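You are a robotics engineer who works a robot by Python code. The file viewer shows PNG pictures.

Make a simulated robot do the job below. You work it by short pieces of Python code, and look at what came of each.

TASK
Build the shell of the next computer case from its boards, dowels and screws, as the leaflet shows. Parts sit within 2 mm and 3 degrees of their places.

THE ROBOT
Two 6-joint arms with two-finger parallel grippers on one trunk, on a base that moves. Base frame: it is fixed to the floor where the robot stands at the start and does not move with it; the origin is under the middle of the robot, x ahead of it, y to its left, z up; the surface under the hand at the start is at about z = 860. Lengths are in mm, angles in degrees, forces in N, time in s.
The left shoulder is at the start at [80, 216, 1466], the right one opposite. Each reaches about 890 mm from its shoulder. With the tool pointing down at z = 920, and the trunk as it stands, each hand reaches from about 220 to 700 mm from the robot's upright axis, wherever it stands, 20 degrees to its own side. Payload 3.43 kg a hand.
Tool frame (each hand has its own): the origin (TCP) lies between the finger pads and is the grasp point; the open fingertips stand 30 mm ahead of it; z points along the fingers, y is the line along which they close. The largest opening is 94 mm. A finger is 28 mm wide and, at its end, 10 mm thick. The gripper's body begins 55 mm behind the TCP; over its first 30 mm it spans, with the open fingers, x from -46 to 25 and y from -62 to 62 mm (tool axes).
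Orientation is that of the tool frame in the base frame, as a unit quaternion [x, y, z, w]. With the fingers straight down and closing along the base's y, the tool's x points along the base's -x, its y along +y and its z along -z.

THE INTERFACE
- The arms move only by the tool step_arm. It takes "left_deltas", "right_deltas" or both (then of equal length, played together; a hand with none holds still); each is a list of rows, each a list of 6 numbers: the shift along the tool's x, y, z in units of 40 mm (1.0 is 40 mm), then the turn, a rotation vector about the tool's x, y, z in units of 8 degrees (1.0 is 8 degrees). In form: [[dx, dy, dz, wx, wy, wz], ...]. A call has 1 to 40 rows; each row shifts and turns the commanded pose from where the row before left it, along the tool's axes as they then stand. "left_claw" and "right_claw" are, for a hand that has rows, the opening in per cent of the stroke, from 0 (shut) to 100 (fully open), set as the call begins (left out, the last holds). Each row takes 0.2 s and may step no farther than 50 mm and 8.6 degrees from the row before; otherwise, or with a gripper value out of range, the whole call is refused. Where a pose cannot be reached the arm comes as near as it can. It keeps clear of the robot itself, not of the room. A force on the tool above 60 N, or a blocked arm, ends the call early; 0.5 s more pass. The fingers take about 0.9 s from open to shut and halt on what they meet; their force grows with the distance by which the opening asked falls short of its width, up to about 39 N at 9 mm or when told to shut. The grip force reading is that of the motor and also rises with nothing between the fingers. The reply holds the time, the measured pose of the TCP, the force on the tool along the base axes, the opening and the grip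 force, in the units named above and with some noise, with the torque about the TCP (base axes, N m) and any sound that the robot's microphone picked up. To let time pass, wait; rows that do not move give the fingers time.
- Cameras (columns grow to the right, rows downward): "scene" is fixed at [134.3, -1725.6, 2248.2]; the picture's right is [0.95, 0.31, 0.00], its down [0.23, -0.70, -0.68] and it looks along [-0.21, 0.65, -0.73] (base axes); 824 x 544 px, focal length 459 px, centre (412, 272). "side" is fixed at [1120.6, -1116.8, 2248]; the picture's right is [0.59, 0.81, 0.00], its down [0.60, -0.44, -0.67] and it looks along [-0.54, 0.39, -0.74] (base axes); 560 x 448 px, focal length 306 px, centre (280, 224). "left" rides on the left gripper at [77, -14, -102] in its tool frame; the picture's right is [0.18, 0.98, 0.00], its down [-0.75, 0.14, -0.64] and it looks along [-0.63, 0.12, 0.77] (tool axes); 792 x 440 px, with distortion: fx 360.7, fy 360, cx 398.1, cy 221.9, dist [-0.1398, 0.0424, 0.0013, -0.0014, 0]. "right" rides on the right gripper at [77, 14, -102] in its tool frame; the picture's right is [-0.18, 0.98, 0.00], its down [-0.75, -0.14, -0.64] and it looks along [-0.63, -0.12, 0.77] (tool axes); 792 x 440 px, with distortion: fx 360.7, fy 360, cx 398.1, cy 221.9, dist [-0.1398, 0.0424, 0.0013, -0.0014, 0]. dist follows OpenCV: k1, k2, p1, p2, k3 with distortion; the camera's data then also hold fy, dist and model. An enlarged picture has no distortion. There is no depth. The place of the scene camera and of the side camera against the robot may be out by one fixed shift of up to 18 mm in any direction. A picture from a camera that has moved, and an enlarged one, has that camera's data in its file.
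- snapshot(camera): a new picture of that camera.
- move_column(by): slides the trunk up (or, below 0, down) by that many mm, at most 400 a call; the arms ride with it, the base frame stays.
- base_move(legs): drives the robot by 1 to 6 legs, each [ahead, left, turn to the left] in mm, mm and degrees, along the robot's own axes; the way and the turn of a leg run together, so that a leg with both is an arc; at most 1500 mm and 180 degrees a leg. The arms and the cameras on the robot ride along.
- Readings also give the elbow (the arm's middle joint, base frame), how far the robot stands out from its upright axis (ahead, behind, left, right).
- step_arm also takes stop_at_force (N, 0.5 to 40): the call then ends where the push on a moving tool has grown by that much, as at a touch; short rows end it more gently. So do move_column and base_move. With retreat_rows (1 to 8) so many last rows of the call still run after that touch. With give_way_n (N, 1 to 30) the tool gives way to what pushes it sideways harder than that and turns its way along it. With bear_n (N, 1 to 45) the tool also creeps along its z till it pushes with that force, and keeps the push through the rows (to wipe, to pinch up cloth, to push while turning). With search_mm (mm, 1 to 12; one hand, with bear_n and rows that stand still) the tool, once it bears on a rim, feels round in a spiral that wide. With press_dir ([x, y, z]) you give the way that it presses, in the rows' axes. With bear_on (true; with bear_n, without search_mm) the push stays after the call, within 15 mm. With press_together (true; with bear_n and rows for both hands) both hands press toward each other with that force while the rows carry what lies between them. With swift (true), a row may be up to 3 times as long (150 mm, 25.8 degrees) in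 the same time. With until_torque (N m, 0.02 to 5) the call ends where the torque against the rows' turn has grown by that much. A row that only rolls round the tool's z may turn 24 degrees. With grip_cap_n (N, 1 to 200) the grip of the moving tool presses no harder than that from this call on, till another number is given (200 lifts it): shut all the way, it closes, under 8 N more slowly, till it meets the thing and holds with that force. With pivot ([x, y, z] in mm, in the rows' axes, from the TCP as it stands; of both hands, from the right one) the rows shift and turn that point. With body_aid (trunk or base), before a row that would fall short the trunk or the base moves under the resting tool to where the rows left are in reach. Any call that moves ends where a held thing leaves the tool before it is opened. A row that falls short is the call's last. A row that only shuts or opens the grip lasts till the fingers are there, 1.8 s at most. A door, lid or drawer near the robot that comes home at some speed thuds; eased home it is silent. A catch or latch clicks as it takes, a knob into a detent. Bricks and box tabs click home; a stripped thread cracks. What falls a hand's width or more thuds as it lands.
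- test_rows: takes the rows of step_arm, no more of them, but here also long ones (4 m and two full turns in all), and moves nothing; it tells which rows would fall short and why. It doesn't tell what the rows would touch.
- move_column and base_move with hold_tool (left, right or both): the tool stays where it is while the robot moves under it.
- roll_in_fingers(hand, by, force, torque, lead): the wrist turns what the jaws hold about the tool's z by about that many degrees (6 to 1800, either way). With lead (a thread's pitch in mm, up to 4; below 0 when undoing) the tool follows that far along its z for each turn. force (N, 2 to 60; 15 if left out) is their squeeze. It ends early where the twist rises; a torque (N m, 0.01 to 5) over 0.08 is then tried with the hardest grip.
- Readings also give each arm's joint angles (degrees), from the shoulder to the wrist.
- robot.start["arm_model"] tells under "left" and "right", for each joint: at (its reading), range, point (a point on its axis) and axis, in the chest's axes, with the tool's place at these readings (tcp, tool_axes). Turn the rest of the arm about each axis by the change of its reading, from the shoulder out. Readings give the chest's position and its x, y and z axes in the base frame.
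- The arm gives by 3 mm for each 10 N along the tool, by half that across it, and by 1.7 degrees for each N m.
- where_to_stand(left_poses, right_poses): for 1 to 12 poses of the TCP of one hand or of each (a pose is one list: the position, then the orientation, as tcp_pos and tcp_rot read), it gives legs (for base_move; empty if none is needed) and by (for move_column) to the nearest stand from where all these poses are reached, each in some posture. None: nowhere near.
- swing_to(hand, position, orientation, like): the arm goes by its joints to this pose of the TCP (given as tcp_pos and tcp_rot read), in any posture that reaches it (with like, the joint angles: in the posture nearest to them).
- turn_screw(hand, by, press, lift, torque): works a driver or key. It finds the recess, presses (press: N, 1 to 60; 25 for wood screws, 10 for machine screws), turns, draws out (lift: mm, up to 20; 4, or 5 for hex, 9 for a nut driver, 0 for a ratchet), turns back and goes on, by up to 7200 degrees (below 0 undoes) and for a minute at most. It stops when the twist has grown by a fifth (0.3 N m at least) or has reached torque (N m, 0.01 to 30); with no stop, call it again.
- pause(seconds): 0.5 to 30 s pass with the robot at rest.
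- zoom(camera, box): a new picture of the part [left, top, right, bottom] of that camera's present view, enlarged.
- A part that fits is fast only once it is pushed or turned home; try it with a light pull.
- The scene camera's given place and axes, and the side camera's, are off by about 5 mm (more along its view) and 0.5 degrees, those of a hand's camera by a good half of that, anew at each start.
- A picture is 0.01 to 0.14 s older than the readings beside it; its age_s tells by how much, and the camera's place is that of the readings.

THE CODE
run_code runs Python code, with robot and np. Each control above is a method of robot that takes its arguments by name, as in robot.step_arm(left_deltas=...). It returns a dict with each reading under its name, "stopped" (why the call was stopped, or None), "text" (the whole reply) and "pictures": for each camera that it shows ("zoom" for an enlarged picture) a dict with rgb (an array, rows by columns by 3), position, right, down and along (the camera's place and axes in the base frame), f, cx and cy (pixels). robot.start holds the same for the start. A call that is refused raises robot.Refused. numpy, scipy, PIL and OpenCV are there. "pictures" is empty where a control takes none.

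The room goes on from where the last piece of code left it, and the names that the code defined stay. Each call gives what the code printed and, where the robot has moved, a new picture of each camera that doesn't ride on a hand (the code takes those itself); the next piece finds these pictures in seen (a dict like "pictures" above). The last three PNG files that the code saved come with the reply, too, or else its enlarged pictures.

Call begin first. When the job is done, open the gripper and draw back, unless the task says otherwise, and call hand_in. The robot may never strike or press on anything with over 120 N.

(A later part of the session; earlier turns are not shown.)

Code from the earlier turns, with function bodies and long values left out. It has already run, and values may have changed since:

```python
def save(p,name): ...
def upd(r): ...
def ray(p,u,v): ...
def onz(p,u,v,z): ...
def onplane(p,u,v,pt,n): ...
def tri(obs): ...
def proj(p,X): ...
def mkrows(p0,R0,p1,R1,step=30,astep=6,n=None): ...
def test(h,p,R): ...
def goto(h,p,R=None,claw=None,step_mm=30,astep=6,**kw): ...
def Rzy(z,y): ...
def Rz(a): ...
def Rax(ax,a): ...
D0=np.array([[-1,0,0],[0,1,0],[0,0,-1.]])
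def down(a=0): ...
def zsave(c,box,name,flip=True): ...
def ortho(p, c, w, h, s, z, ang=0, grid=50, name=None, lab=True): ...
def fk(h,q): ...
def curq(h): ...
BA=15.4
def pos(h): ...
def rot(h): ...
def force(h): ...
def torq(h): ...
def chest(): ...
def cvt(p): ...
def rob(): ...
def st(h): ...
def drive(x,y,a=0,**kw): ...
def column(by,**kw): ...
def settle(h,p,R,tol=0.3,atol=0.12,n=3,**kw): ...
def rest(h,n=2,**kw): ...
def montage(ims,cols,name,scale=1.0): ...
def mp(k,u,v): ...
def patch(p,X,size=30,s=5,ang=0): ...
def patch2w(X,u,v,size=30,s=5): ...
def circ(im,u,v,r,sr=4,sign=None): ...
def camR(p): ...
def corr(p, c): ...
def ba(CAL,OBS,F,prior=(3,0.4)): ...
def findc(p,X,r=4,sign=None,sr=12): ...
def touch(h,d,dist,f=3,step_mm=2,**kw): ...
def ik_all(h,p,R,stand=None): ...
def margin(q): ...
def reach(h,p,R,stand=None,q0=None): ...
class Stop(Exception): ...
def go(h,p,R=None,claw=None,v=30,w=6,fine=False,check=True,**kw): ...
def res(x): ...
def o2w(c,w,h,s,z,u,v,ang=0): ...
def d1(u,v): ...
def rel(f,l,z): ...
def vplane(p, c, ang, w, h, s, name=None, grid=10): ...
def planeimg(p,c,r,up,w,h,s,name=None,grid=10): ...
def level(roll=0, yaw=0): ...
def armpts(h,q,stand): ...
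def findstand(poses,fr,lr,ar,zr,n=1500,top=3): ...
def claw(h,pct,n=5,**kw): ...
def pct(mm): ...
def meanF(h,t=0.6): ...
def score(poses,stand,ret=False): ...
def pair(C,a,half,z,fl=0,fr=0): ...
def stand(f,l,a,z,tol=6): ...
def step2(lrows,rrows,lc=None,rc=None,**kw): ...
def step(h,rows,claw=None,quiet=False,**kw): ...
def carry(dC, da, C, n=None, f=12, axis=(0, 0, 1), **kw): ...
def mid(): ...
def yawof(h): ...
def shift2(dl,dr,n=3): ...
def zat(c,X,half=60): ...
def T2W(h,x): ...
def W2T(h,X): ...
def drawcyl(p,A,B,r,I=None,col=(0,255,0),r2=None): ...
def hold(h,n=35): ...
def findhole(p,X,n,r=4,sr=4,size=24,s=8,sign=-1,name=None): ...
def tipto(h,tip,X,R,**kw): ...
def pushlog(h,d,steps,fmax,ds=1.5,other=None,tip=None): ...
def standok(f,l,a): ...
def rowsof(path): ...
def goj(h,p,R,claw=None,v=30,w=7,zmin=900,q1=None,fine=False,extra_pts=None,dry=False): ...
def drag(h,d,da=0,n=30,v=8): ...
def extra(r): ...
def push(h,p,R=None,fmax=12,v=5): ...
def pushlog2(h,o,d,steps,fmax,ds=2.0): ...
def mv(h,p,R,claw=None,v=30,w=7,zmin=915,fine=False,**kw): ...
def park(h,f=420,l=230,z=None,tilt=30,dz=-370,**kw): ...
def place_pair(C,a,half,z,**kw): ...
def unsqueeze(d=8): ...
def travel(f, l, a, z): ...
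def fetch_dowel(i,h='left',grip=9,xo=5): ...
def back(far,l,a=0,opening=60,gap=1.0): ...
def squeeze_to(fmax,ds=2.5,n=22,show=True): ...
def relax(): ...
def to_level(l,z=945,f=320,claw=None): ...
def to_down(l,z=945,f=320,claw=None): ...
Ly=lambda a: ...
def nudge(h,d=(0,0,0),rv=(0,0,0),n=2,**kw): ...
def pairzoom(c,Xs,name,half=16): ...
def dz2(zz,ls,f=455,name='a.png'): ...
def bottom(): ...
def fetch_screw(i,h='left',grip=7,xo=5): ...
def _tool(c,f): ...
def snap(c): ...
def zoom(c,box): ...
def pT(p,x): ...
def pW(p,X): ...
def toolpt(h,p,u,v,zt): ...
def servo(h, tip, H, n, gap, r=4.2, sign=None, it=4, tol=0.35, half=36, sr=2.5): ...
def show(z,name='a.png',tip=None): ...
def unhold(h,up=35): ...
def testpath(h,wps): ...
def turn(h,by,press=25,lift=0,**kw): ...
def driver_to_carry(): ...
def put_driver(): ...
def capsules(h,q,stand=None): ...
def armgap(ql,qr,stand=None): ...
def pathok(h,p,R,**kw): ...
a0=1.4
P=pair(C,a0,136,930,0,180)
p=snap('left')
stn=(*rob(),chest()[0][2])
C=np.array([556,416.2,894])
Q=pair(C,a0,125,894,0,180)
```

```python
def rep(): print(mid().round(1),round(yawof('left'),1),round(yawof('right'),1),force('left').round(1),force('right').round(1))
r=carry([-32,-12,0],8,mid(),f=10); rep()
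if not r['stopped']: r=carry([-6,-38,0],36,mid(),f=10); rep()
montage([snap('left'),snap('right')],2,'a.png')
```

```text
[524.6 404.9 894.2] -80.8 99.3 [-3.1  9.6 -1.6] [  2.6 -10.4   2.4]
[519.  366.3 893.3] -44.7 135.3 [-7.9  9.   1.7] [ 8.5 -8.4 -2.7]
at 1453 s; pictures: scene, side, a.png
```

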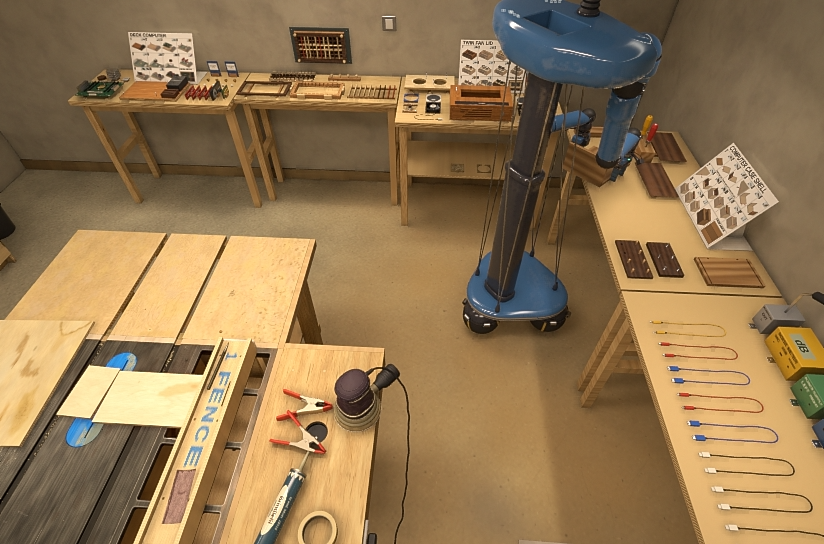

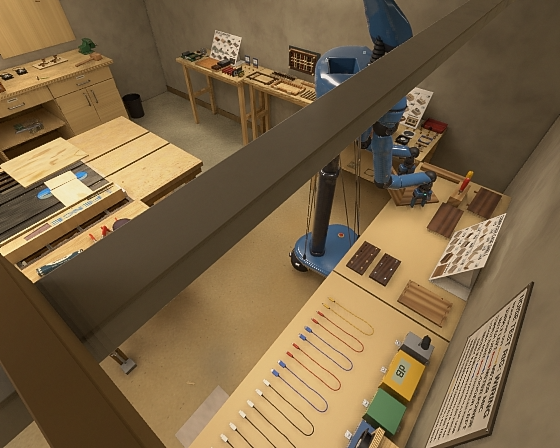

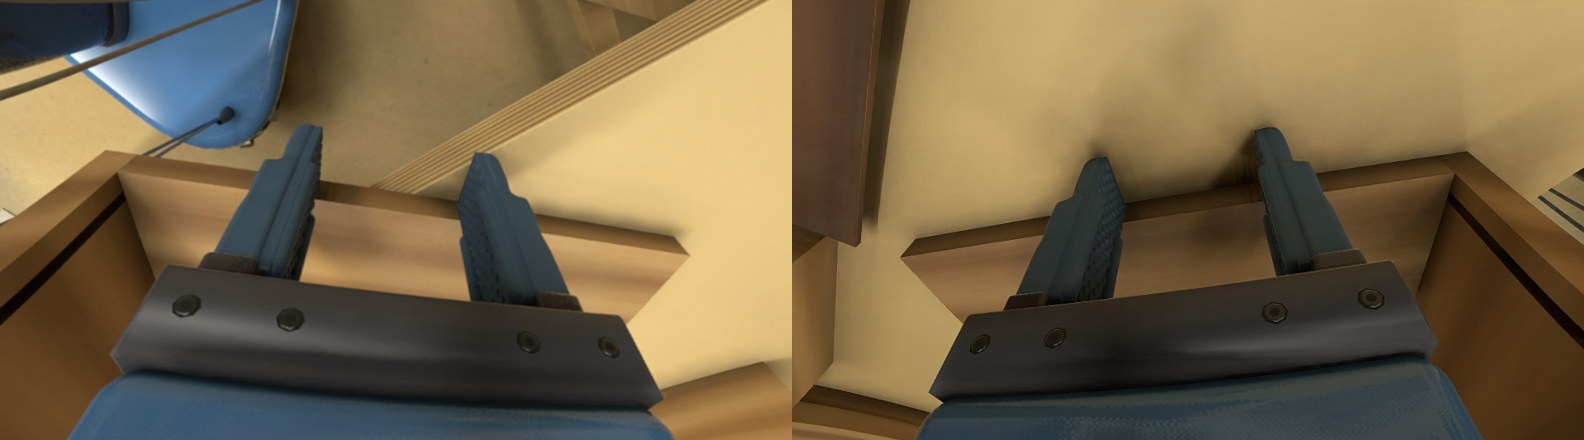

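```python
m=mid(); r=carry([528-m[0],310-m[1],0],0-yawof('left'),m,f=10); rep()
unsqueeze(9)
shift2(np.array([-3,0,40.]),np.array([3,0,40.]),n=4); print(st('left'));print(st('right'))
pl,pr=snap('left'),snap('right')
montage([ortho(pl,[500,330],420,360,2,875.5),ortho(pr,[600,330],420,360,2,875.5)],2,'a.png')
```

```text
[529.1 313.6 894.8] -0.2 179.9 [-10.4   0.7  -0.9] [11.2 -0.1 -2.2]
[ 1.  -0.3  0.4] [ 0.9 -0.1  0. ]
left p=[400.6 313.3 934.8] z=[-0.012 -0.015 -1.   ] y=[ 0.002  1.    -0.015] F=[ 0.5 -0.4 -0.3] T=[0.   0.   0.01] w=60.1 g=0.0 J=[-33. -12. 109.   1. -98.  -2.]
right p=[661.4 312.4 935.5] z=[ 0.01   0.011 -1.   ] y=[-0.002 -1.    -0.011] F=[-0.4  0.  -0.4] T=[0.01 0.02 0.01] w=60.4 g=0.1 J=[ -16.   17.   76.    0.  -92. -129.]
at 1458 s; pictures: scene, side, a.png
```

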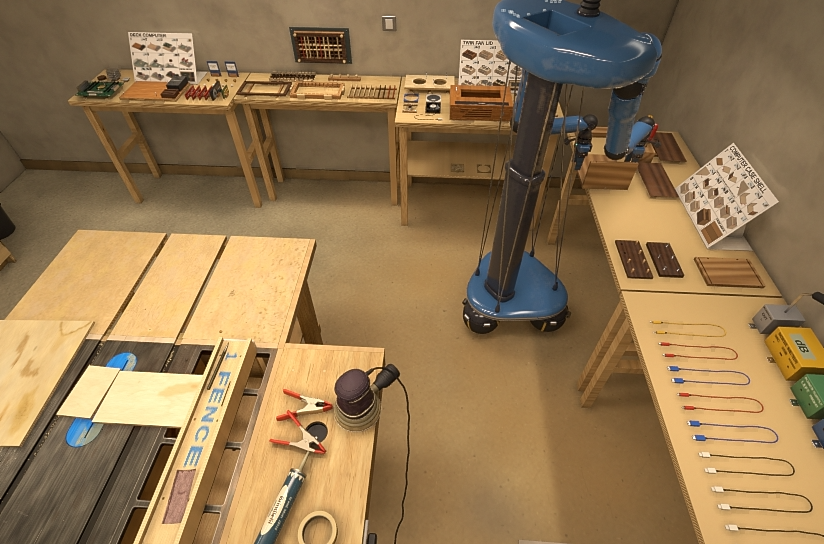

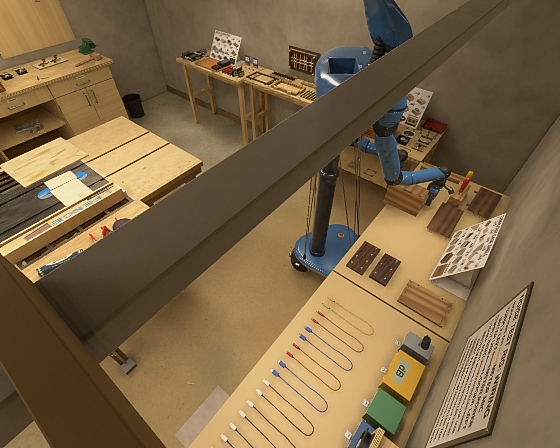

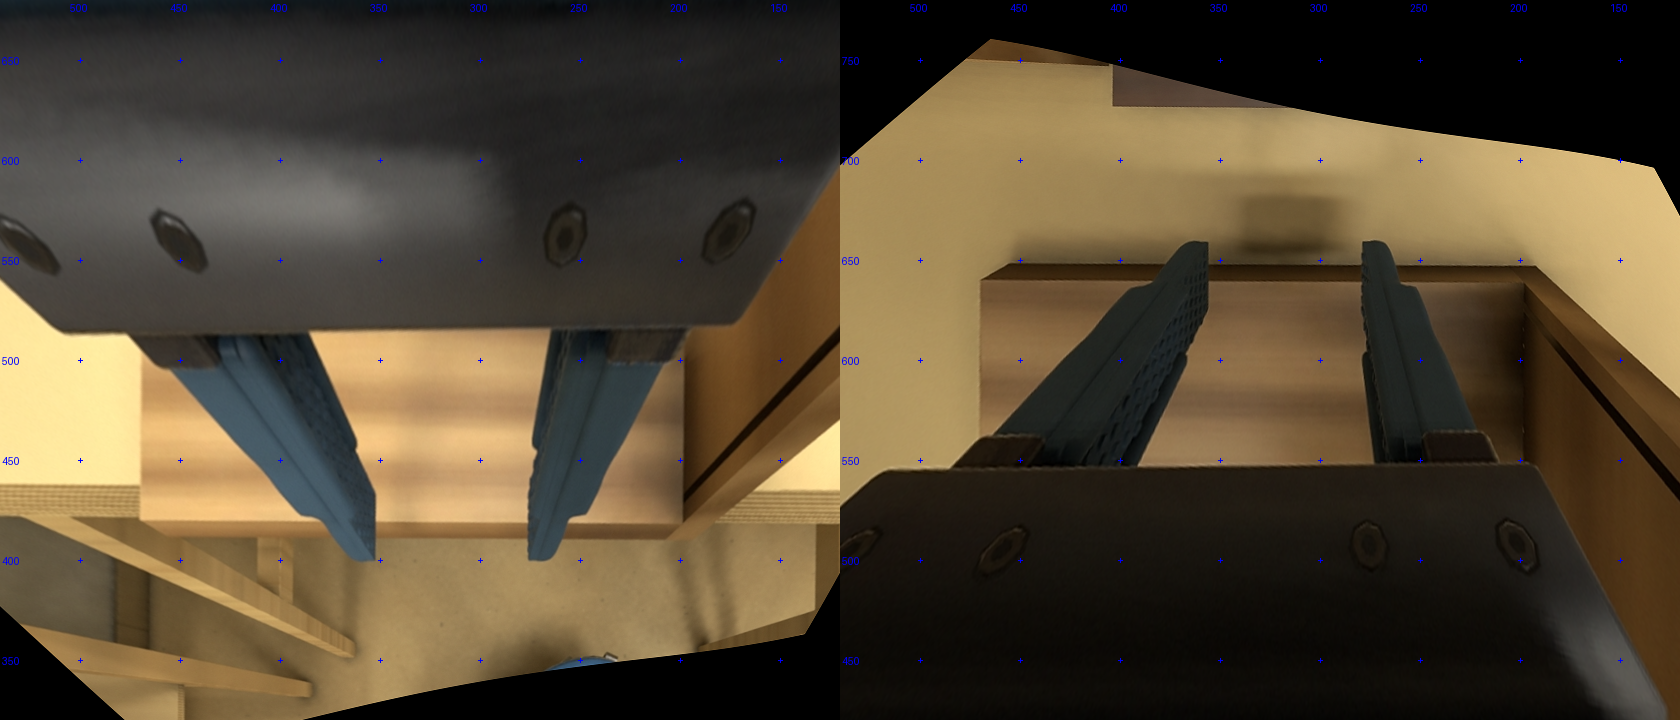

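```python
poses=[]
for t in (0,0.5,1):
    Ct=np.array([529.3,314,894])+(np.array([535,262,894])-np.array([529.3,314,894]))*t
    poses+=pair(Ct,-90+90*t,124,894,0,180)
poses+=pair([529.3,314],-90,136,940,0,180)
sP2=findstand(poses,(60,240),(250,520),(-60,0),(1430,1503),n=500,top=2)
print(sP2)
```

```text
8.2 [  99.  438.  -16. 1503.] [[-21, 32, 43, 0, -75, -144], [-36, -7, 97, 0, -89, 20], [-17, 18, 66, 0, -84, -102], [-14, -4, 93, 0, -89, -46], [-22, 5, 84, 0, -88, -52], [-6, 12, 75, 0, -86, -100], [-20, 31, 54, 0, -85, -144], [-37, -10, 107, 0, -98, 21]]
8.4 [ 136.  478.  -25. 1502.] [[-17, 22, 60, 0, -82, -137], [-38, -9, 99, 0, -90, 13], [-14, 10, 77, 0, -87, -96], [-17, -3, 93, 0, -90, -53], [-22, -1, 91, 0, -89, -43], [-10, 13, 73, 0, -86, -105], [-16, 22, 68, 0, -90, -138], [-39, -11, 109, 0, -98, 13]]
[ 136.237  477.604  -25.277 1501.714]
at 1458 s; pictures: none, as the robot has not moved
```

```python
for s_ in [(100,410,-14,1503),(100,425,-16,1503),(110,400,-10,1503),(90,400,-14,1503),(110,420,-18,1503)]: print(s_,round(score(poses,s_),1),standok(*s_[:3]))
go('left',[395,400,1000],Ly(-10)@D0); go('left',[400,470,1080],Rz(25)@Ly(-25)@D0); park('left')
go('right',[665,312,1060],down(170),v=25); go('right',[665,200,1075],down(90),w=7); go('right',[660,150,1100],Rz(40)@Ly(-20)@D0,w=7); park('right')
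print(st('left'));print(st('right'))
```

```text
(100, 410, -14, 1503) 7.7 True
(100, 425, -16, 1503) 8.0 True
(110, 400, -10, 1503) 6.6 True
(90, 400, -14, 1503) 7.0 True
(110, 420, -18, 1503) 7.4 True
Traceback (most recent call last):
  File "code140", line 3, in <module>
    go('right',[665,312,1060],down(170),v=25); go('right',[665,200,1075],down(90),w=7); go('right',[660,150,1100],Rz(40)@Ly(-20)@D0,w=7); park('right')
                                               ~~^^^^^^^^^^^^^^^^^^^^^^^^^^^^^^^^^^^^^
  File "code24", line 24, in go
    if not ok: raise Stop(f'{h} to {p}: {m}')
               ^^^^^^^^^^^^^^^^^^^^^^^^^^^^^^
Stop: right to [ 665.  200. 1075.]: limit at 0.18 [ -13.   18.   97.    0. -115. -107.]
at 1464 s; pictures: scene, side
```

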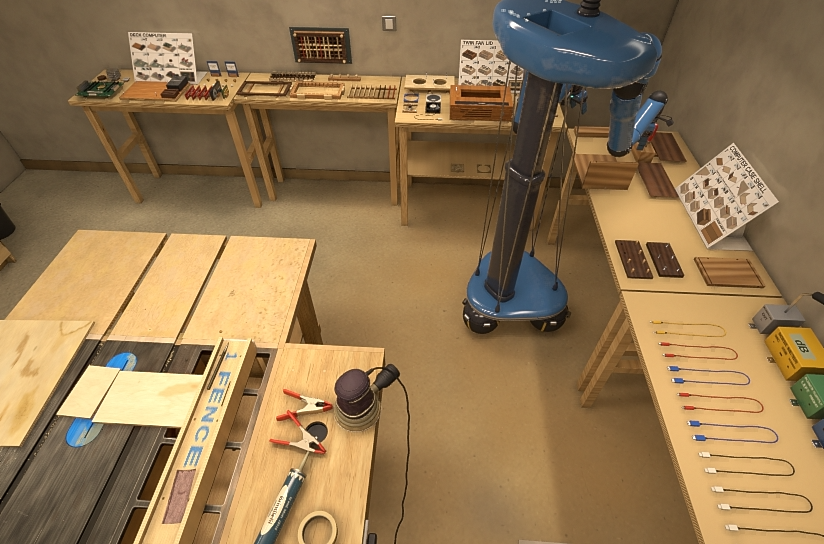

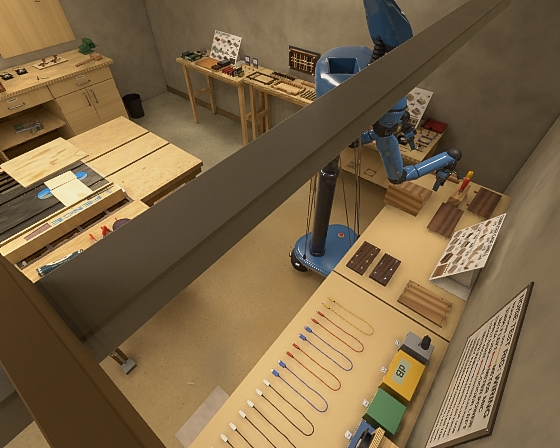

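```python
def shoulder(h):
    r=rob(); return np.array([r[0],r[1],0])+Rz(r[2])@np.array([80,216 if h=='left' else -216,0])
def outw(h,p,a,t=20):
    d=np.array(p,float)-shoulder(h); az=np.degrees(np.arctan2(d[1],d[0]))
    return Rax(Rz(az)@np.array([0,1,0.]),-t)@down(a)
p_=[675,270,1075]; go('right',p_,outw('right',p_,140,15),w=7)
p_=[665,170,1100]; go('right',p_,outw('right',p_,70,25),w=7); park('right')
print(st('right'))
drive(70,77,35); drive(70,415,-15); stand(100,420,-15,1503)
print(st('left'));print(st('right'))
```

```text
right p=[ 653.7  132.9 1128.9] z=[ 0.406  0.288 -0.867] y=[-0.58   0.815 -0.001] F=[-0.3  0.4  0.1] T=[0.02 0.03 0.01] w=60.4 g=0.2 J=[  4. -12. 140.   2. -99.  -4.]
drive None  [73.8 88.6 34.5]
drive None  [ 67.6 414.4 -15.1]
col None  1503.3
drive None  [ 99.9 421.3 -15.3]
left p=[ 563.3  526.5 1129.8] z=[ 0.479 -0.124 -0.869] y=[0.257 0.967 0.004] F=[0.4 0.1 0. ] T=[-0.02  0.04 -0.01] w=60.1 g=0.1 J=[  2. -12. 140.   0. -99.  -1.]
right p=[ 445.9   86.1 1133.7] z=[ 0.478 -0.128 -0.869] y=[ 0.258  0.966 -0.   ] F=[-0.1  0.4 -0.5] T=[-0.03  0.01 -0.01] w=60.4 g=0.0 J=[  4. -11. 140.   2. -99.  -4.]
at 1479 s; pictures: scene, side
```

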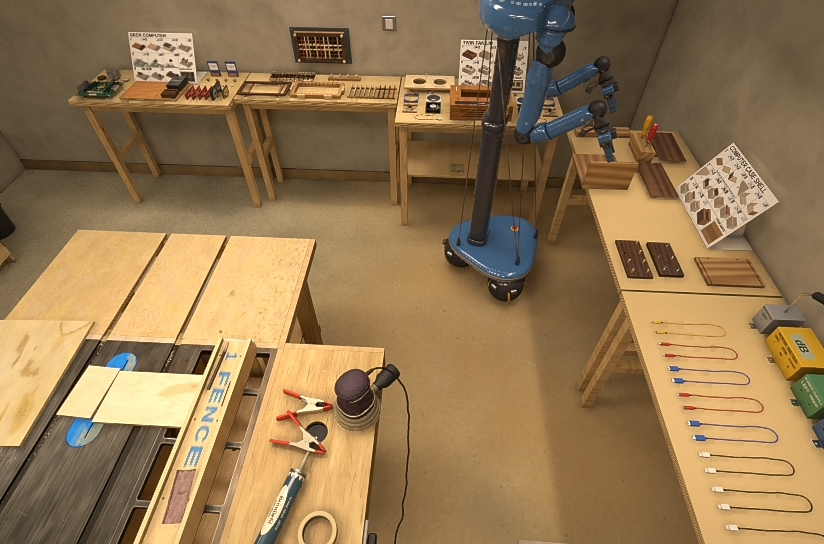

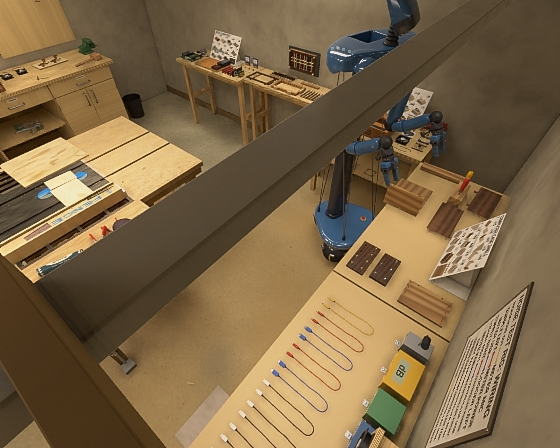

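```python
p_=[620,440,1090]; go('left',p_,outw('left',p_,-90,22),w=7)
p_=[665,340,1030]; go('left',p_,outw('left',p_,-165,8),w=7)
go('left',[667,316,945],down(-180),v=20)
go('right',[400,290,1090],outw('right',[400,290,1090],-5,25)); go('right',[392,314,1000],outw('right',[392,314,1000],0,8)); go('right',[391,314,945],down(0),v=20)
pl,pr=snap('left'),snap('right')
montage([ortho(pr,[500,330],420,360,2,875.5),ortho(pl,[600,330],420,360,2,875.5)],2,'a.png'); print(st('left'));print(st('right'))
```

```text
left p=[667.  313.6 944.7] z=[-0.001 -0.004 -1.   ] y=[-0.006 -1.     0.004] F=[-0.3 -0.6  0.2] T=[-0.01  0.01  0.01] w=60.1 g=0.1 J=[ -19.   29.   58.    0.  -87. -146.]
right p=[390.1 314.6 946.8] z=[-0.006  0.001 -1.   ] y=[-0.002  1.     0.001] F=[-0.1 -0.2  0. ] T=[-0.04  0.02 -0.02] w=60.4 g=0.1 J=[-40.  -9. 108.   0. -99.  25.]
at 1491 s; pictures: scene, side, a.png
```

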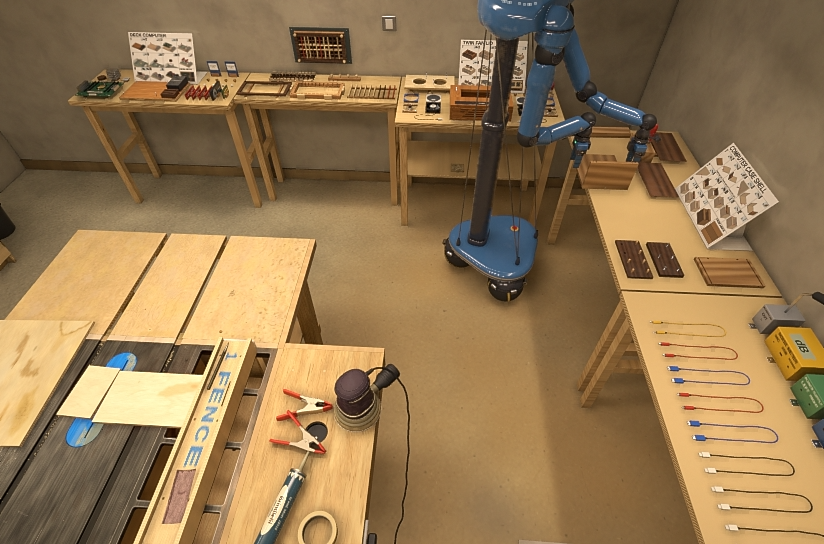

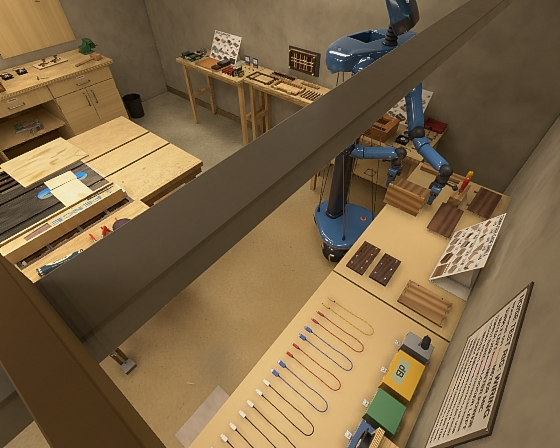

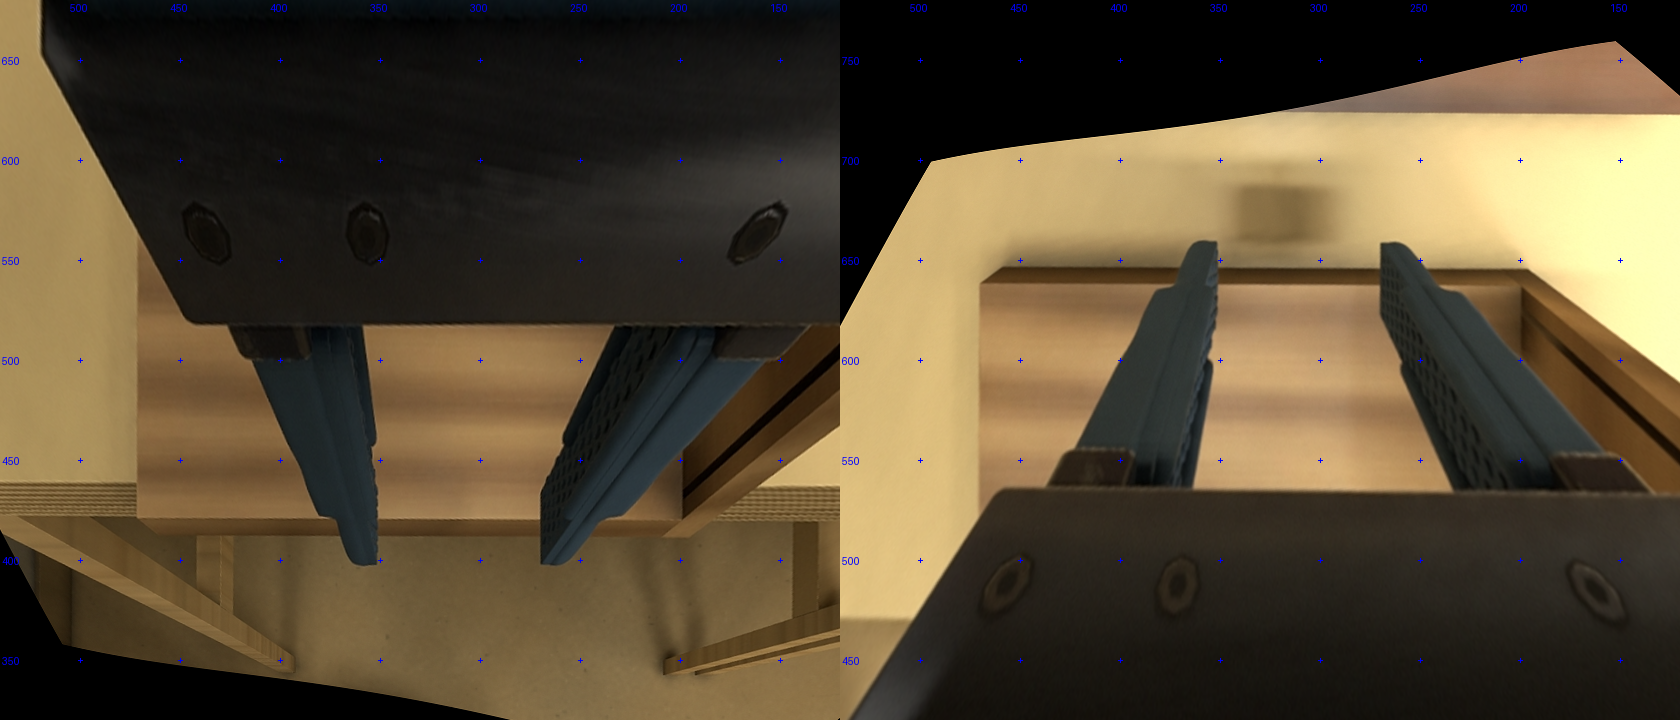

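```python
C=np.array([529.3,314,894])
for h,p_,R in pair(C,-90,131,920,0,180): go(h,p_,R,v=12,fine=1.2)
for h,p_,R in pair(C,-90,131,894,0,180): go(h,p_,R,v=6,stop_at_force=4); print(st(h))
Q=pair(C,-90,125,894,0,180)
shift2(Q[0][1]-pos('left'),Q[1][1]-pos('right'),n=3)
r=carry([0,0,0],0,mid(),n=5,f=10); rep()
if not r['stopped'] and 7<abs(force('left')[0])<14:
    m=mid(); r=carry([528-m[0],280-m[1],0],60,m,f=10); rep()
    if not r['stopped']:
        m=mid(); r=carry([540-m[0],262-m[1],0],-90-yawof('left'),m,f=10); rep()
montage([snap('left'),snap('right')],2,'a.png')
```

```text
left p=[659.9 315.4 894.1] z=[-0.    -0.002 -1.   ] y=[ 0.004 -1.     0.002] F=[-0.  -0.4 -0.8] T=[-0.02 -0.03 -0.01] w=60.1 g=0.0 J=[ -19.   31.   44.    0.  -76. -146.]
right p=[398.2 314.4 893.4] z=[ 0.002  0.002 -1.   ] y=[0.002 1.    0.002] F=[ 0.1 -0.   0.6] T=[-0.01  0.   -0.03] w=60.4 g=0.1 J=[-39.  -8.  97.   0. -89.  24.]
[529.5 313.8 893.6] 179.9 0.0 [10.5  1.2 -2.4] [-9.9  0.9  1.6]
[528.1 276.3 893. ] -120.2 59.7 [4.7 9.5 0.6] [ -5.  -10.9  -2. ]
[542.7 261.3 893.6] -90.0 90.0 [-0.4 10.4  0.9] [ -0.9 -10.8  -2.5]
at 1510 s; pictures: scene, side, a.png
```

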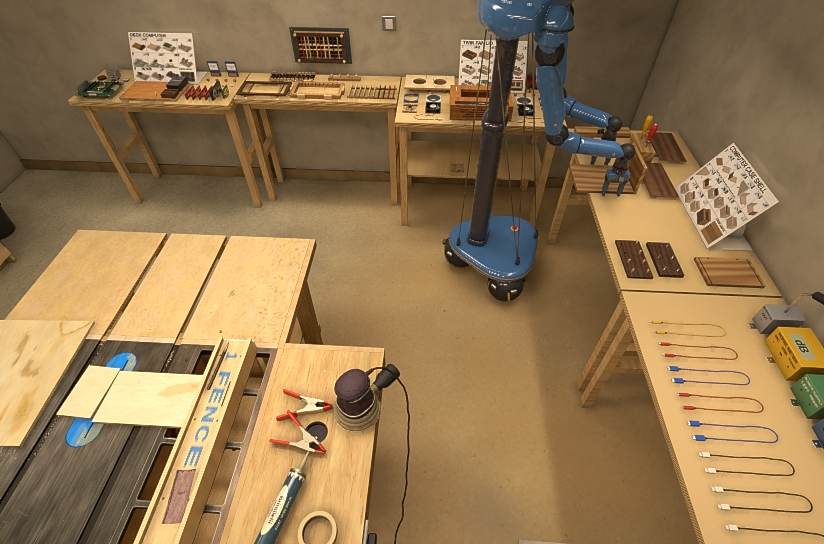

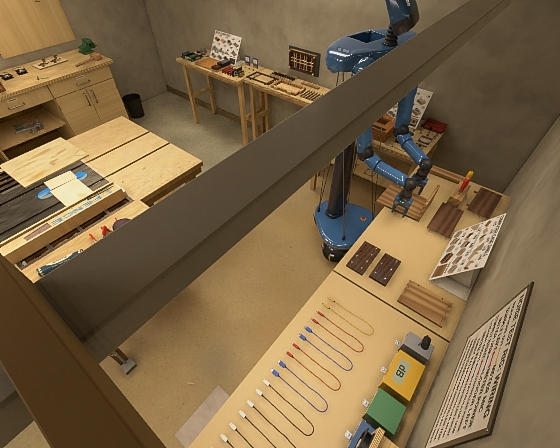

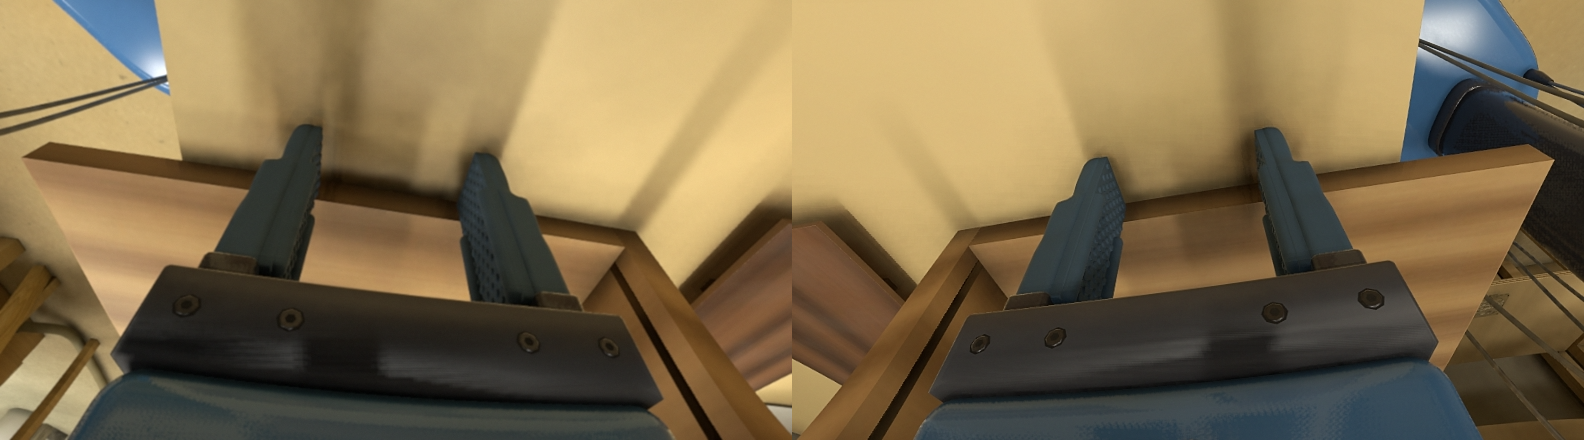

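```python
unsqueeze(9)
shift2(np.array([0,8,55.]),np.array([0,-8,55.]),n=4); print(st('left'));print(st('right'))
pl,pr=snap('left'),snap('right')
montage([ortho(pl,[560,330],300,420,2.4,875.5),ortho(pr,[560,190],300,420,2.4,875.5)],2,'a.png')
```

```text
[0.4 0.8 0. ] [0.3 0.1 0. ]
left p=[540.  398.2 948.3] z=[-0.012  0.006 -1.   ] y=[ 1.     0.005 -0.012] F=[-0.3 -0.1  0.3] T=[-0.   -0.01  0.01] w=59.9 g=0.0 J=[-19.   3.  96.   0. -99. -56.]
right p=[541.1 126.5 947.8] z=[ 0.013 -0.01  -1.   ] y=[-1.    -0.001 -0.013] F=[-0.6  0.5  0.8] T=[-0.03  0.03  0.  ] w=60.4 g=0.1 J=[ -6.  10.  86.  -0. -96. -99.]
at 1512 s; pictures: scene, side, a.png
```

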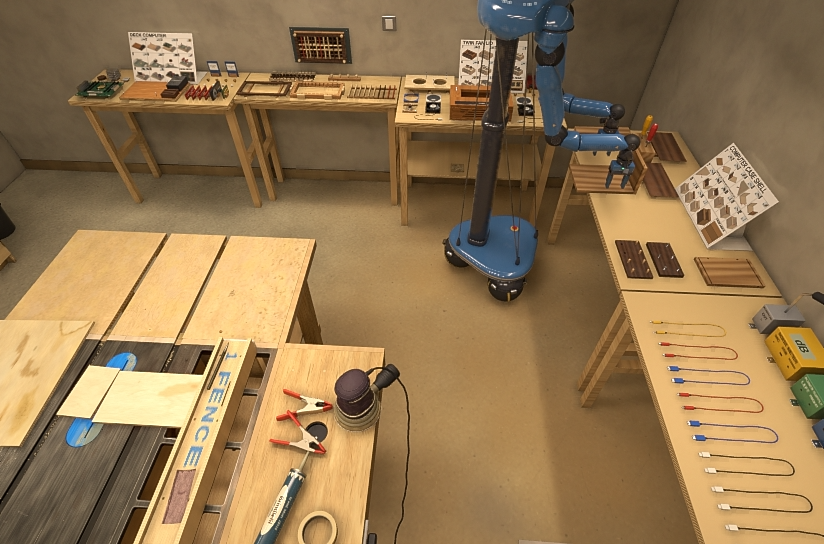

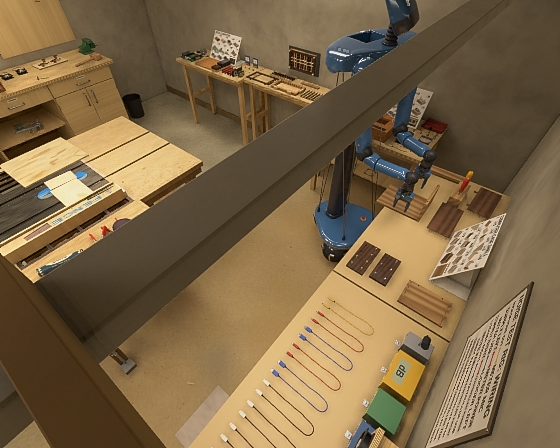

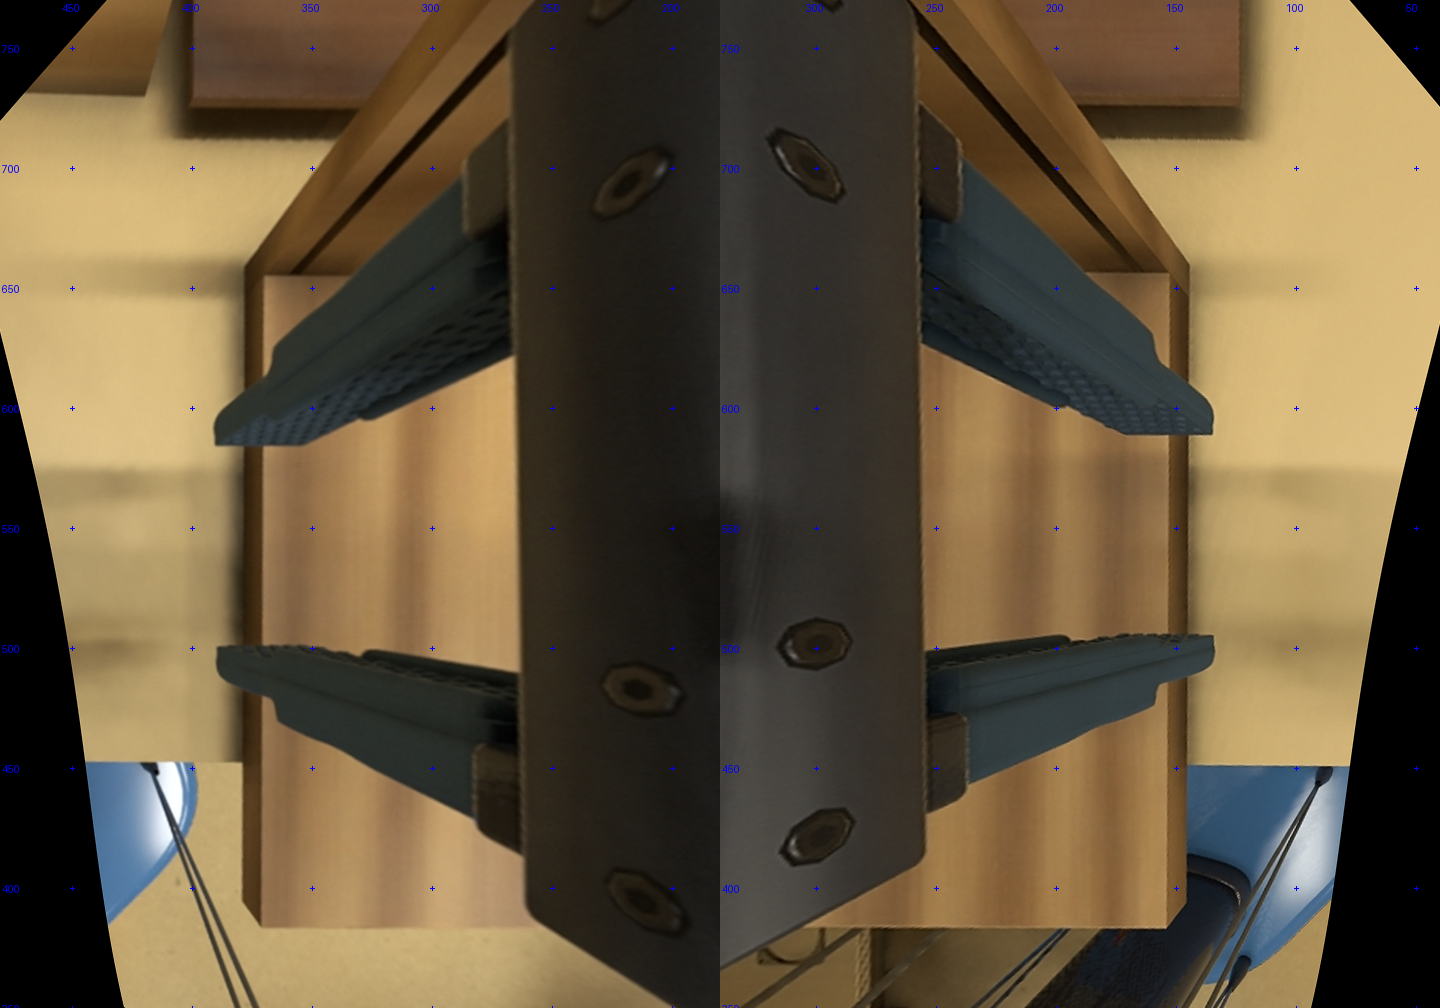

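```python
L0=262.1; FE=385.0; FA=671.0
def boxgap(h,q,stand,boxes,skip=0):
    a,ra=capsules(h,q,stand); g=1e9
    if skip: a,ra=a[:-skip],ra[:-skip]
    for lo,hi in boxes:
        d=np.linalg.norm(np.maximum(0,np.maximum(np.array(lo)-a,a-np.array(hi))),axis=1)-ra; g=min(g,d.min())
    return g
RB=Rz(180)@Ly(-30)@D0
for lh in (L0+60,L0-60):
    poses=[('left',np.array([FE-45,lh,868]),level(0)),('left',np.array([FE-65,lh,868]),level(0)),('right',np.array([FA+27,lh,897]),RB),('right',np.array([FA+45,lh,1050]),Rz(180)@Ly(-10)@D0)]
    s_=findstand(poses[:3],(60,245),(-400,100),(40,100),(1330,1503),n=500,top=2)
    m,qs=score(poses,s_,True); print(lh,s_.round(),m,[None if q is None else q.round() for q in qs],armgap(qs[0],qs[2],s_))
    a,ra=capsules('right',qs[2],s_); print(np.c_[a,ra].round()[::3])
```

```text
19.1 [ 231.  -74.   71. 1478.] [[1, 5, 39, 103, -77, -137], [5, 4, 40, 100, -80, -136], [22, 31, 44, 22, -96, -133]]
19.5 [ 245. -117.   70. 1451.] [[7, 6, 46, 98, -80, -129], [11, 5, 47, 96, -83, -129], [17, 36, 41, 24, -96, -128]]
322.1 [ 245. -117.   70. 1451.] -4.135065403589593 [array([   7.,    6.,   46.,   98.,  -80., -129.]), array([  11.,    5.,   47.,   96.,  -83., -129.]), array([  17.,   36.,   41.,   24.,  -96., -128.]), array([  12.,   30.,   84.,   10., -119., -118.])] 304.2537654889206
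[[ 519.  -57. 1370.   62.]
 [ 596.   47. 1229.   62.]
 [ 651.  121. 1163.   52.]
 [ 741.  242. 1110.   52.]
 [ 778.  323. 1035.   46.]
 [ 732.  295.  975.   38.]
 [ 828.  284.  951.   22.]
 [ 713.  278.  923.   16.]]
18.8 [ 245. -269.   74. 1437.] [[3, 13, 39, 98, -80, -129], [6, 12, 40, 96, -83, -128], [20, 39, 38, 24, -96, -127]]
19.2 [ 245. -256.   72. 1440.] [[5, 9, 44, 98, -80, -128], [9, 8, 45, 95, -83, -127], [18, 38, 39, 24, -96, -127]]
202.10000000000002 [ 245. -256.   72. 1440.] -4.540504443493518 [array([   5.,    9.,   44.,   98.,  -80., -128.]), array([   9.,    8.,   45.,   95.,  -83., -127.]), array([  18.,   38.,   39.,   24.,  -96., -127.]), array([  14.,   32.,   83.,   10., -120., -117.])] 304.25176951193254
[[ 519. -185. 1362.   62.]
 [ 597.  -78. 1224.   62.]
 [ 653.   -1. 1161.   52.]
 [ 742.  121. 1109.   52.]
 [ 778.  203. 1035.   46.]
 [ 732.  175.  975.   38.]
 [ 828.  164.  951.   22.]
 [ 713.  158.  923.   16.]]
at 1512 s; pictures: none, as the robot has not moved
```

```python
poses=[]
for lh in (L0+60,L0-60): poses+=[('left',np.array([FE-45,lh,868]),level(0)),('left',np.array([FE-90,lh,930]),level(0)),('right',np.array([FA+27,lh,897]),RB),('right',np.array([FA+45,lh,940]),RB)]
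for s_ in [(235,-185,71,1450),(235,-150,71,1450),(235,-170,68,1440),(235,-140,68,1450),(230,-130,66,1440)]: print(s_,round(score(poses,s_),1),standok(*s_[:3]))
p_=[540,430,1060]; go('left',p_,outw('left',p_,-60,20),w=7); park('left')
p_=[520,90,1060]; go('right',p_,outw('right',p_,45,20),w=7); park('right')
travel(30,-520,0,1470)
print(st('left'))
```

```text
(235, -185, 71, 1450) -240 True
(235, -150, 71, 1450) -122.6 True
(235, -170, 68, 1440) -184.0 True
(235, -140, 68, 1450) -126.4 True
(230, -130, 66, 1440) -130.3 True
Traceback (most recent call last):
  File "code146", line 4, in <module>
    p_=[540,430,1060]; go('left',p_,outw('left',p_,-60,20),w=7); park('left')
                       ~~^^^^^^^^^^^^^^^^^^^^^^^^^^^^^^^^^^^^^^
  File "code24", line 24, in go
    if not ok: raise Stop(f'{h} to {p}: {m}')
               ^^^^^^^^^^^^^^^^^^^^^^^^^^^^^^
Stop: left to [ 540.  430. 1060.]: stretched at 0.11
at 1512 s; pictures: none, as the robot has not moved
```

```python
import types
names=set()
fs={k:v for k,v in globals().items() if isinstance(v,types.FunctionType)}
def walk(co):
    s=set(co.co_names)
    for c in co.co_consts:
        if isinstance(c,types.CodeType): s|=walk(c)
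    return s
use={}
for k,v in fs.items():
    for n_ in walk(v.__code__):
        if n_ in globals() and n_ not in fs and not isinstance(globals()[n_],types.ModuleType): use.setdefault(n_,[]).append(k)
print(use)
```

```text
{'S': ['upd', 'pos', 'rot', 'st', 'extra', 'chest', 'curq', 'force', 'torq', 'rob', 'column', 'park', 'stand', 'travel', 'turn', 'put_driver'], 'RB': ['pos', 'rot', 'chest', 'force', 'torq', 'cvt', 'rob'], 'Rot': ['rot', 'zoom', 'mkrows', 'Rz', 'Rax', 'fk', 'settle', 'corr', 'ik_all', 'rowsof', 'goj', '_goj', '_pathok0'], 'MC': ['snap', 'zoom'], 'robot': ['step', 'test', 'drive', 'column', '_snap0', '_zoom0', 'meanF', 'step2', 'testpath', 'turn'], 'D0': ['down', 'park', 'level', 'driver_to_carry'], 'AM': ['fk'], 'JI': ['fk', 'curq'], 'BA': ['rob'], 'CAL': ['mp'], 'x': ['circ', 'ba'], 'BOFF': ['ik_all'], 'WS': ['ik_all'], 'A1OFF': ['ik_all'], 'LIM': ['margin'], 'Stop': ['pathok', 'go', 'goj', '_goj', 'mv'], 'byv': ['res'], 'nk': ['res'], 'ALLV': ['res'], 'P': ['d1'], 'HANDPTS': ['goj', '_goj', 'mv'], 'DOW': ['fetch_dowel'], 'SCR': ['fetch_screw'], 'MOUNT': ['_tool'], 'DT': ['put_driver'], 'SD': ['put_driver']}
at 1512 s; pictures: none, as the robot has not moved
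```

```python
RBK=Rz(180)@Ly(-30)@D0
RB=Rz(BA); print(pos('left').round(1),pos('right').round(1),rob().round(1))
import copy
_KEEP={k:copy.deepcopy(globals()[k]) for k in ['RB','D0','BA','BOFF','A1OFF','LIM','HANDPTS','JI']}
_KEEPID={k:id(globals()[k]) for k in ['S','MC','AM','WS','MOUNT']}
_FN={k:v for k,v in globals().items() if isinstance(v,types.FunctionType) and not k.startswith('_') and k not in('f',)}
def guard():
    for k,v in _KEEP.items():
        assert np.allclose(np.array(globals()[k],float),np.array(v,float)),'overwritten '+k
    for k,v in _KEEPID.items(): assert id(globals()[k])==v,'overwritten '+k
    for k in _FN: assert callable(globals()[k]),'overwritten '+k
_pos0=pos
def pos(h): guard(); return _pos0(h)
print(pos('left').round(1))
poses=[]
for lh in (L0+60,L0-60): poses+=[('left',np.array([FE-45,lh,868]),level(0)),('left',np.array([FE-90,lh,930]),level(0)),('right',np.array([FA+27,lh,897]),RBK),('right',np.array([FA+45,lh,940]),RBK)]
for s_ in [(235,-185,71,1450),(235,-150,71,1450),(235,-170,68,1440),(235,-140,68,1450),(230,-130,66,1440)]: print(s_,round(score(poses,s_),1),[round(score([p_],s_)) for p_ in poses])
sD2=findstand(poses,(100,238),(-300,0),(50,90),(1380,1503),n=300,top=2)
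```

```text
[540.  398.2 948.3] [541.1 126.5 947.8] [ 99.4 421.2 -15.3]
[540.  398.2 948.3]
(235, -185, 71, 1450) -240 [-120, 29, -120, -120, 11, 1, 11, 4]
(235, -150, 71, 1450) -122.6 [15, 19, -120, 13, 6, -5, 7, 0]
(235, -170, 68, 1440) -184.0 [17, 21, -120, -120, 5, -8, 9, 2]
(235, -140, 68, 1450) -126.4 [21, 15, -120, 12, 3, -13, 8, 1]
(230, -130, 66, 1440) -130.3 [21, 10, -120, 15, 1, -18, 6, -2]
2.9 [ 199.  -42.   69. 1503.] [[-6, 8, 26, 113, -75, -148], [5, -9, 65, 100, -76, -126], [24, 38, 28, 21, -88, -140], [25, 35, 42, 20, -99, -137], [-28, -10, 48, 133, -62, -153], [-13, -24, 75, 113, -64, -134], [35, 17, 62, 17, -105, -146], [36, 18, 69, 17, -112, -145]]
3.1 [ 176.  -27.   69. 1503.] [[-12, 8, 27, 119, -72, -150], [-2, -10, 65, 104, -71, -127], [27, 41, 21, 20, -86, -144], [28, 37, 38, 19, -98, -141], [-38, -8, 47, -37, 58, 22], [-27, -23, 75, 125, -54, -140], [38, 19, 59, 15, -104, -149], [39, 20, 66, 15, -112, -148]]
at 1512 s; pictures: none, as the robot has not moved
```

```python
def dposes(lh): return [('left',np.array([FE-45,lh,868]),level(0)),('left',np.array([FE-90,lh,930]),level(0)),('right',np.array([FA+27,lh,897]),RBK),('right',np.array([FA+45,lh,940]),RBK)]
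for s_ in [(238,-105,70,1455),(238,-95,70,1465),(238,-85,71,1470),(235,-90,72,1460)]: print(s_,[round(score([p_],s_)) for p_ in dposes(L0+60)])
p_=[540,430,1060]; go('left',p_,outw('left',p_,-60,20),w=7); park('left')
p_=[520,90,1060]; go('right',p_,outw('right',p_,45,20),w=7); park('right')
travel(30,-520,0,1470)
TIP,z=fetch_dowel(2); print(TIP)
```

```text
(238, -105, 70, 1455) [20, 8, 19, 11]
(238, -95, 70, 1465) [21, 8, 19, 11]
(238, -85, 71, 1470) [20, 7, 18, 10]
(235, -90, 72, 1460) [19, 7, 16, 9]
drive None  [ 29.4 422.7 -15. ]
drive None  [  43.1 -528.5    1.1]
drive None  [  27.6 -521.5    0.1]
col None  1471.4
dowel seen [ 505.476 -325.644  890.3  ] 2.85960174790487
left p=[ 511.5 -327.8  911.4] z=[ 0.002 -0.    -1.   ] y=[-0.  1. -0.] F=[-0.1 -0.6 -0.3] T=[ 0.03 -0.01  0.01] w=6.2 g=38.9 J=[ -3.   7.  90.   0. -96.   3.] [ 6.081  2.167 21.087]
[ 6.081  0.    51.087]
at 1544 s; pictures: scene, side, a.png
```

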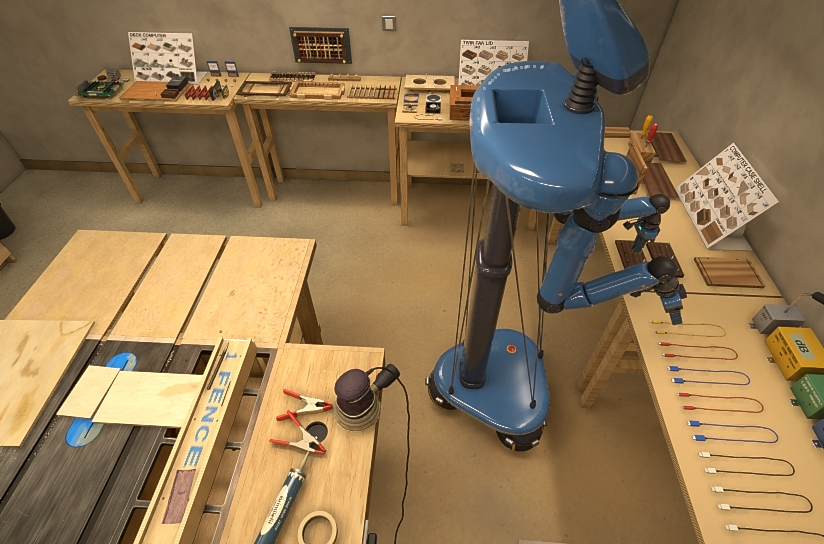

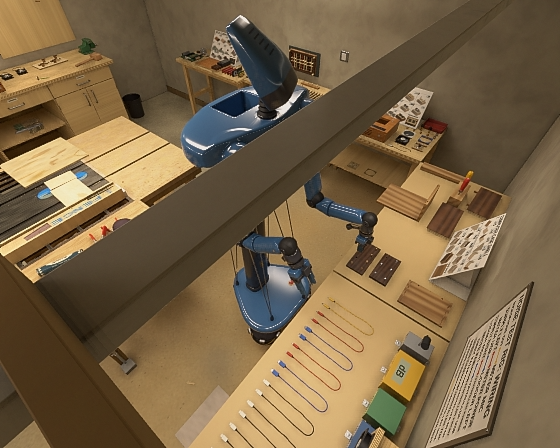

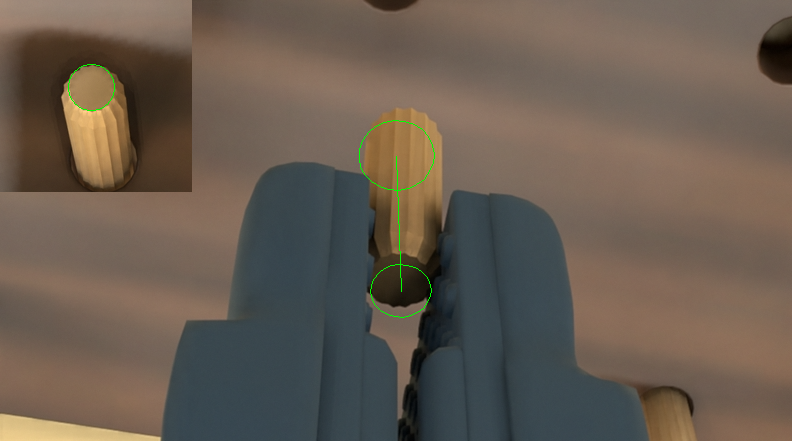

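```python
TIP=np.array([7.2,0.6,51.1])
drawcyl(z,pT(z,[6.8,0.3,21.1]),pT(z,TIP-[0,0,2.5]),2.8,r2=4).save('a.png')
go('left',pos('left')+[-20,0,70],outw('left',pos('left'),0,15)); park('left')
travel(238,-100,70,1460)
print(st('right'))
wps=[([680,120,1075],outw('right',[680,120,1075],120,15)),([FA+50,80,1040],down(170)),([FA+48,100,960],RBK),([FA+48,L0+60,940],RBK)]
print(testpath('right',wps))
```

```text
drive None  [  36.4 -101.5   68.8]
drive None  [238.9 -94.3  70. ]
col None  1461.9
right p=[ 601.8  222.5 1090.1] z=[ 0.169  0.47  -0.867] y=[-0.94   0.342  0.002] F=[ 0.1 -0.3 -0.6] T=[0. 0. 0.] w=60.4 g=0.1 J=[  4. -11. 139.   2. -98.  -3.]
right hand would fall short: row 9, 10, 11, 12, 13, 14 (row 9: joint 5 at its end (1 is at the shoulder); short by 8.0 mm and 8.0 degrees; another posture of the arm reaches the last pose; with body_aid the robot looks for a place from which the rows are in reach)
at 1556 s; pictures: scene, side, a.png
```

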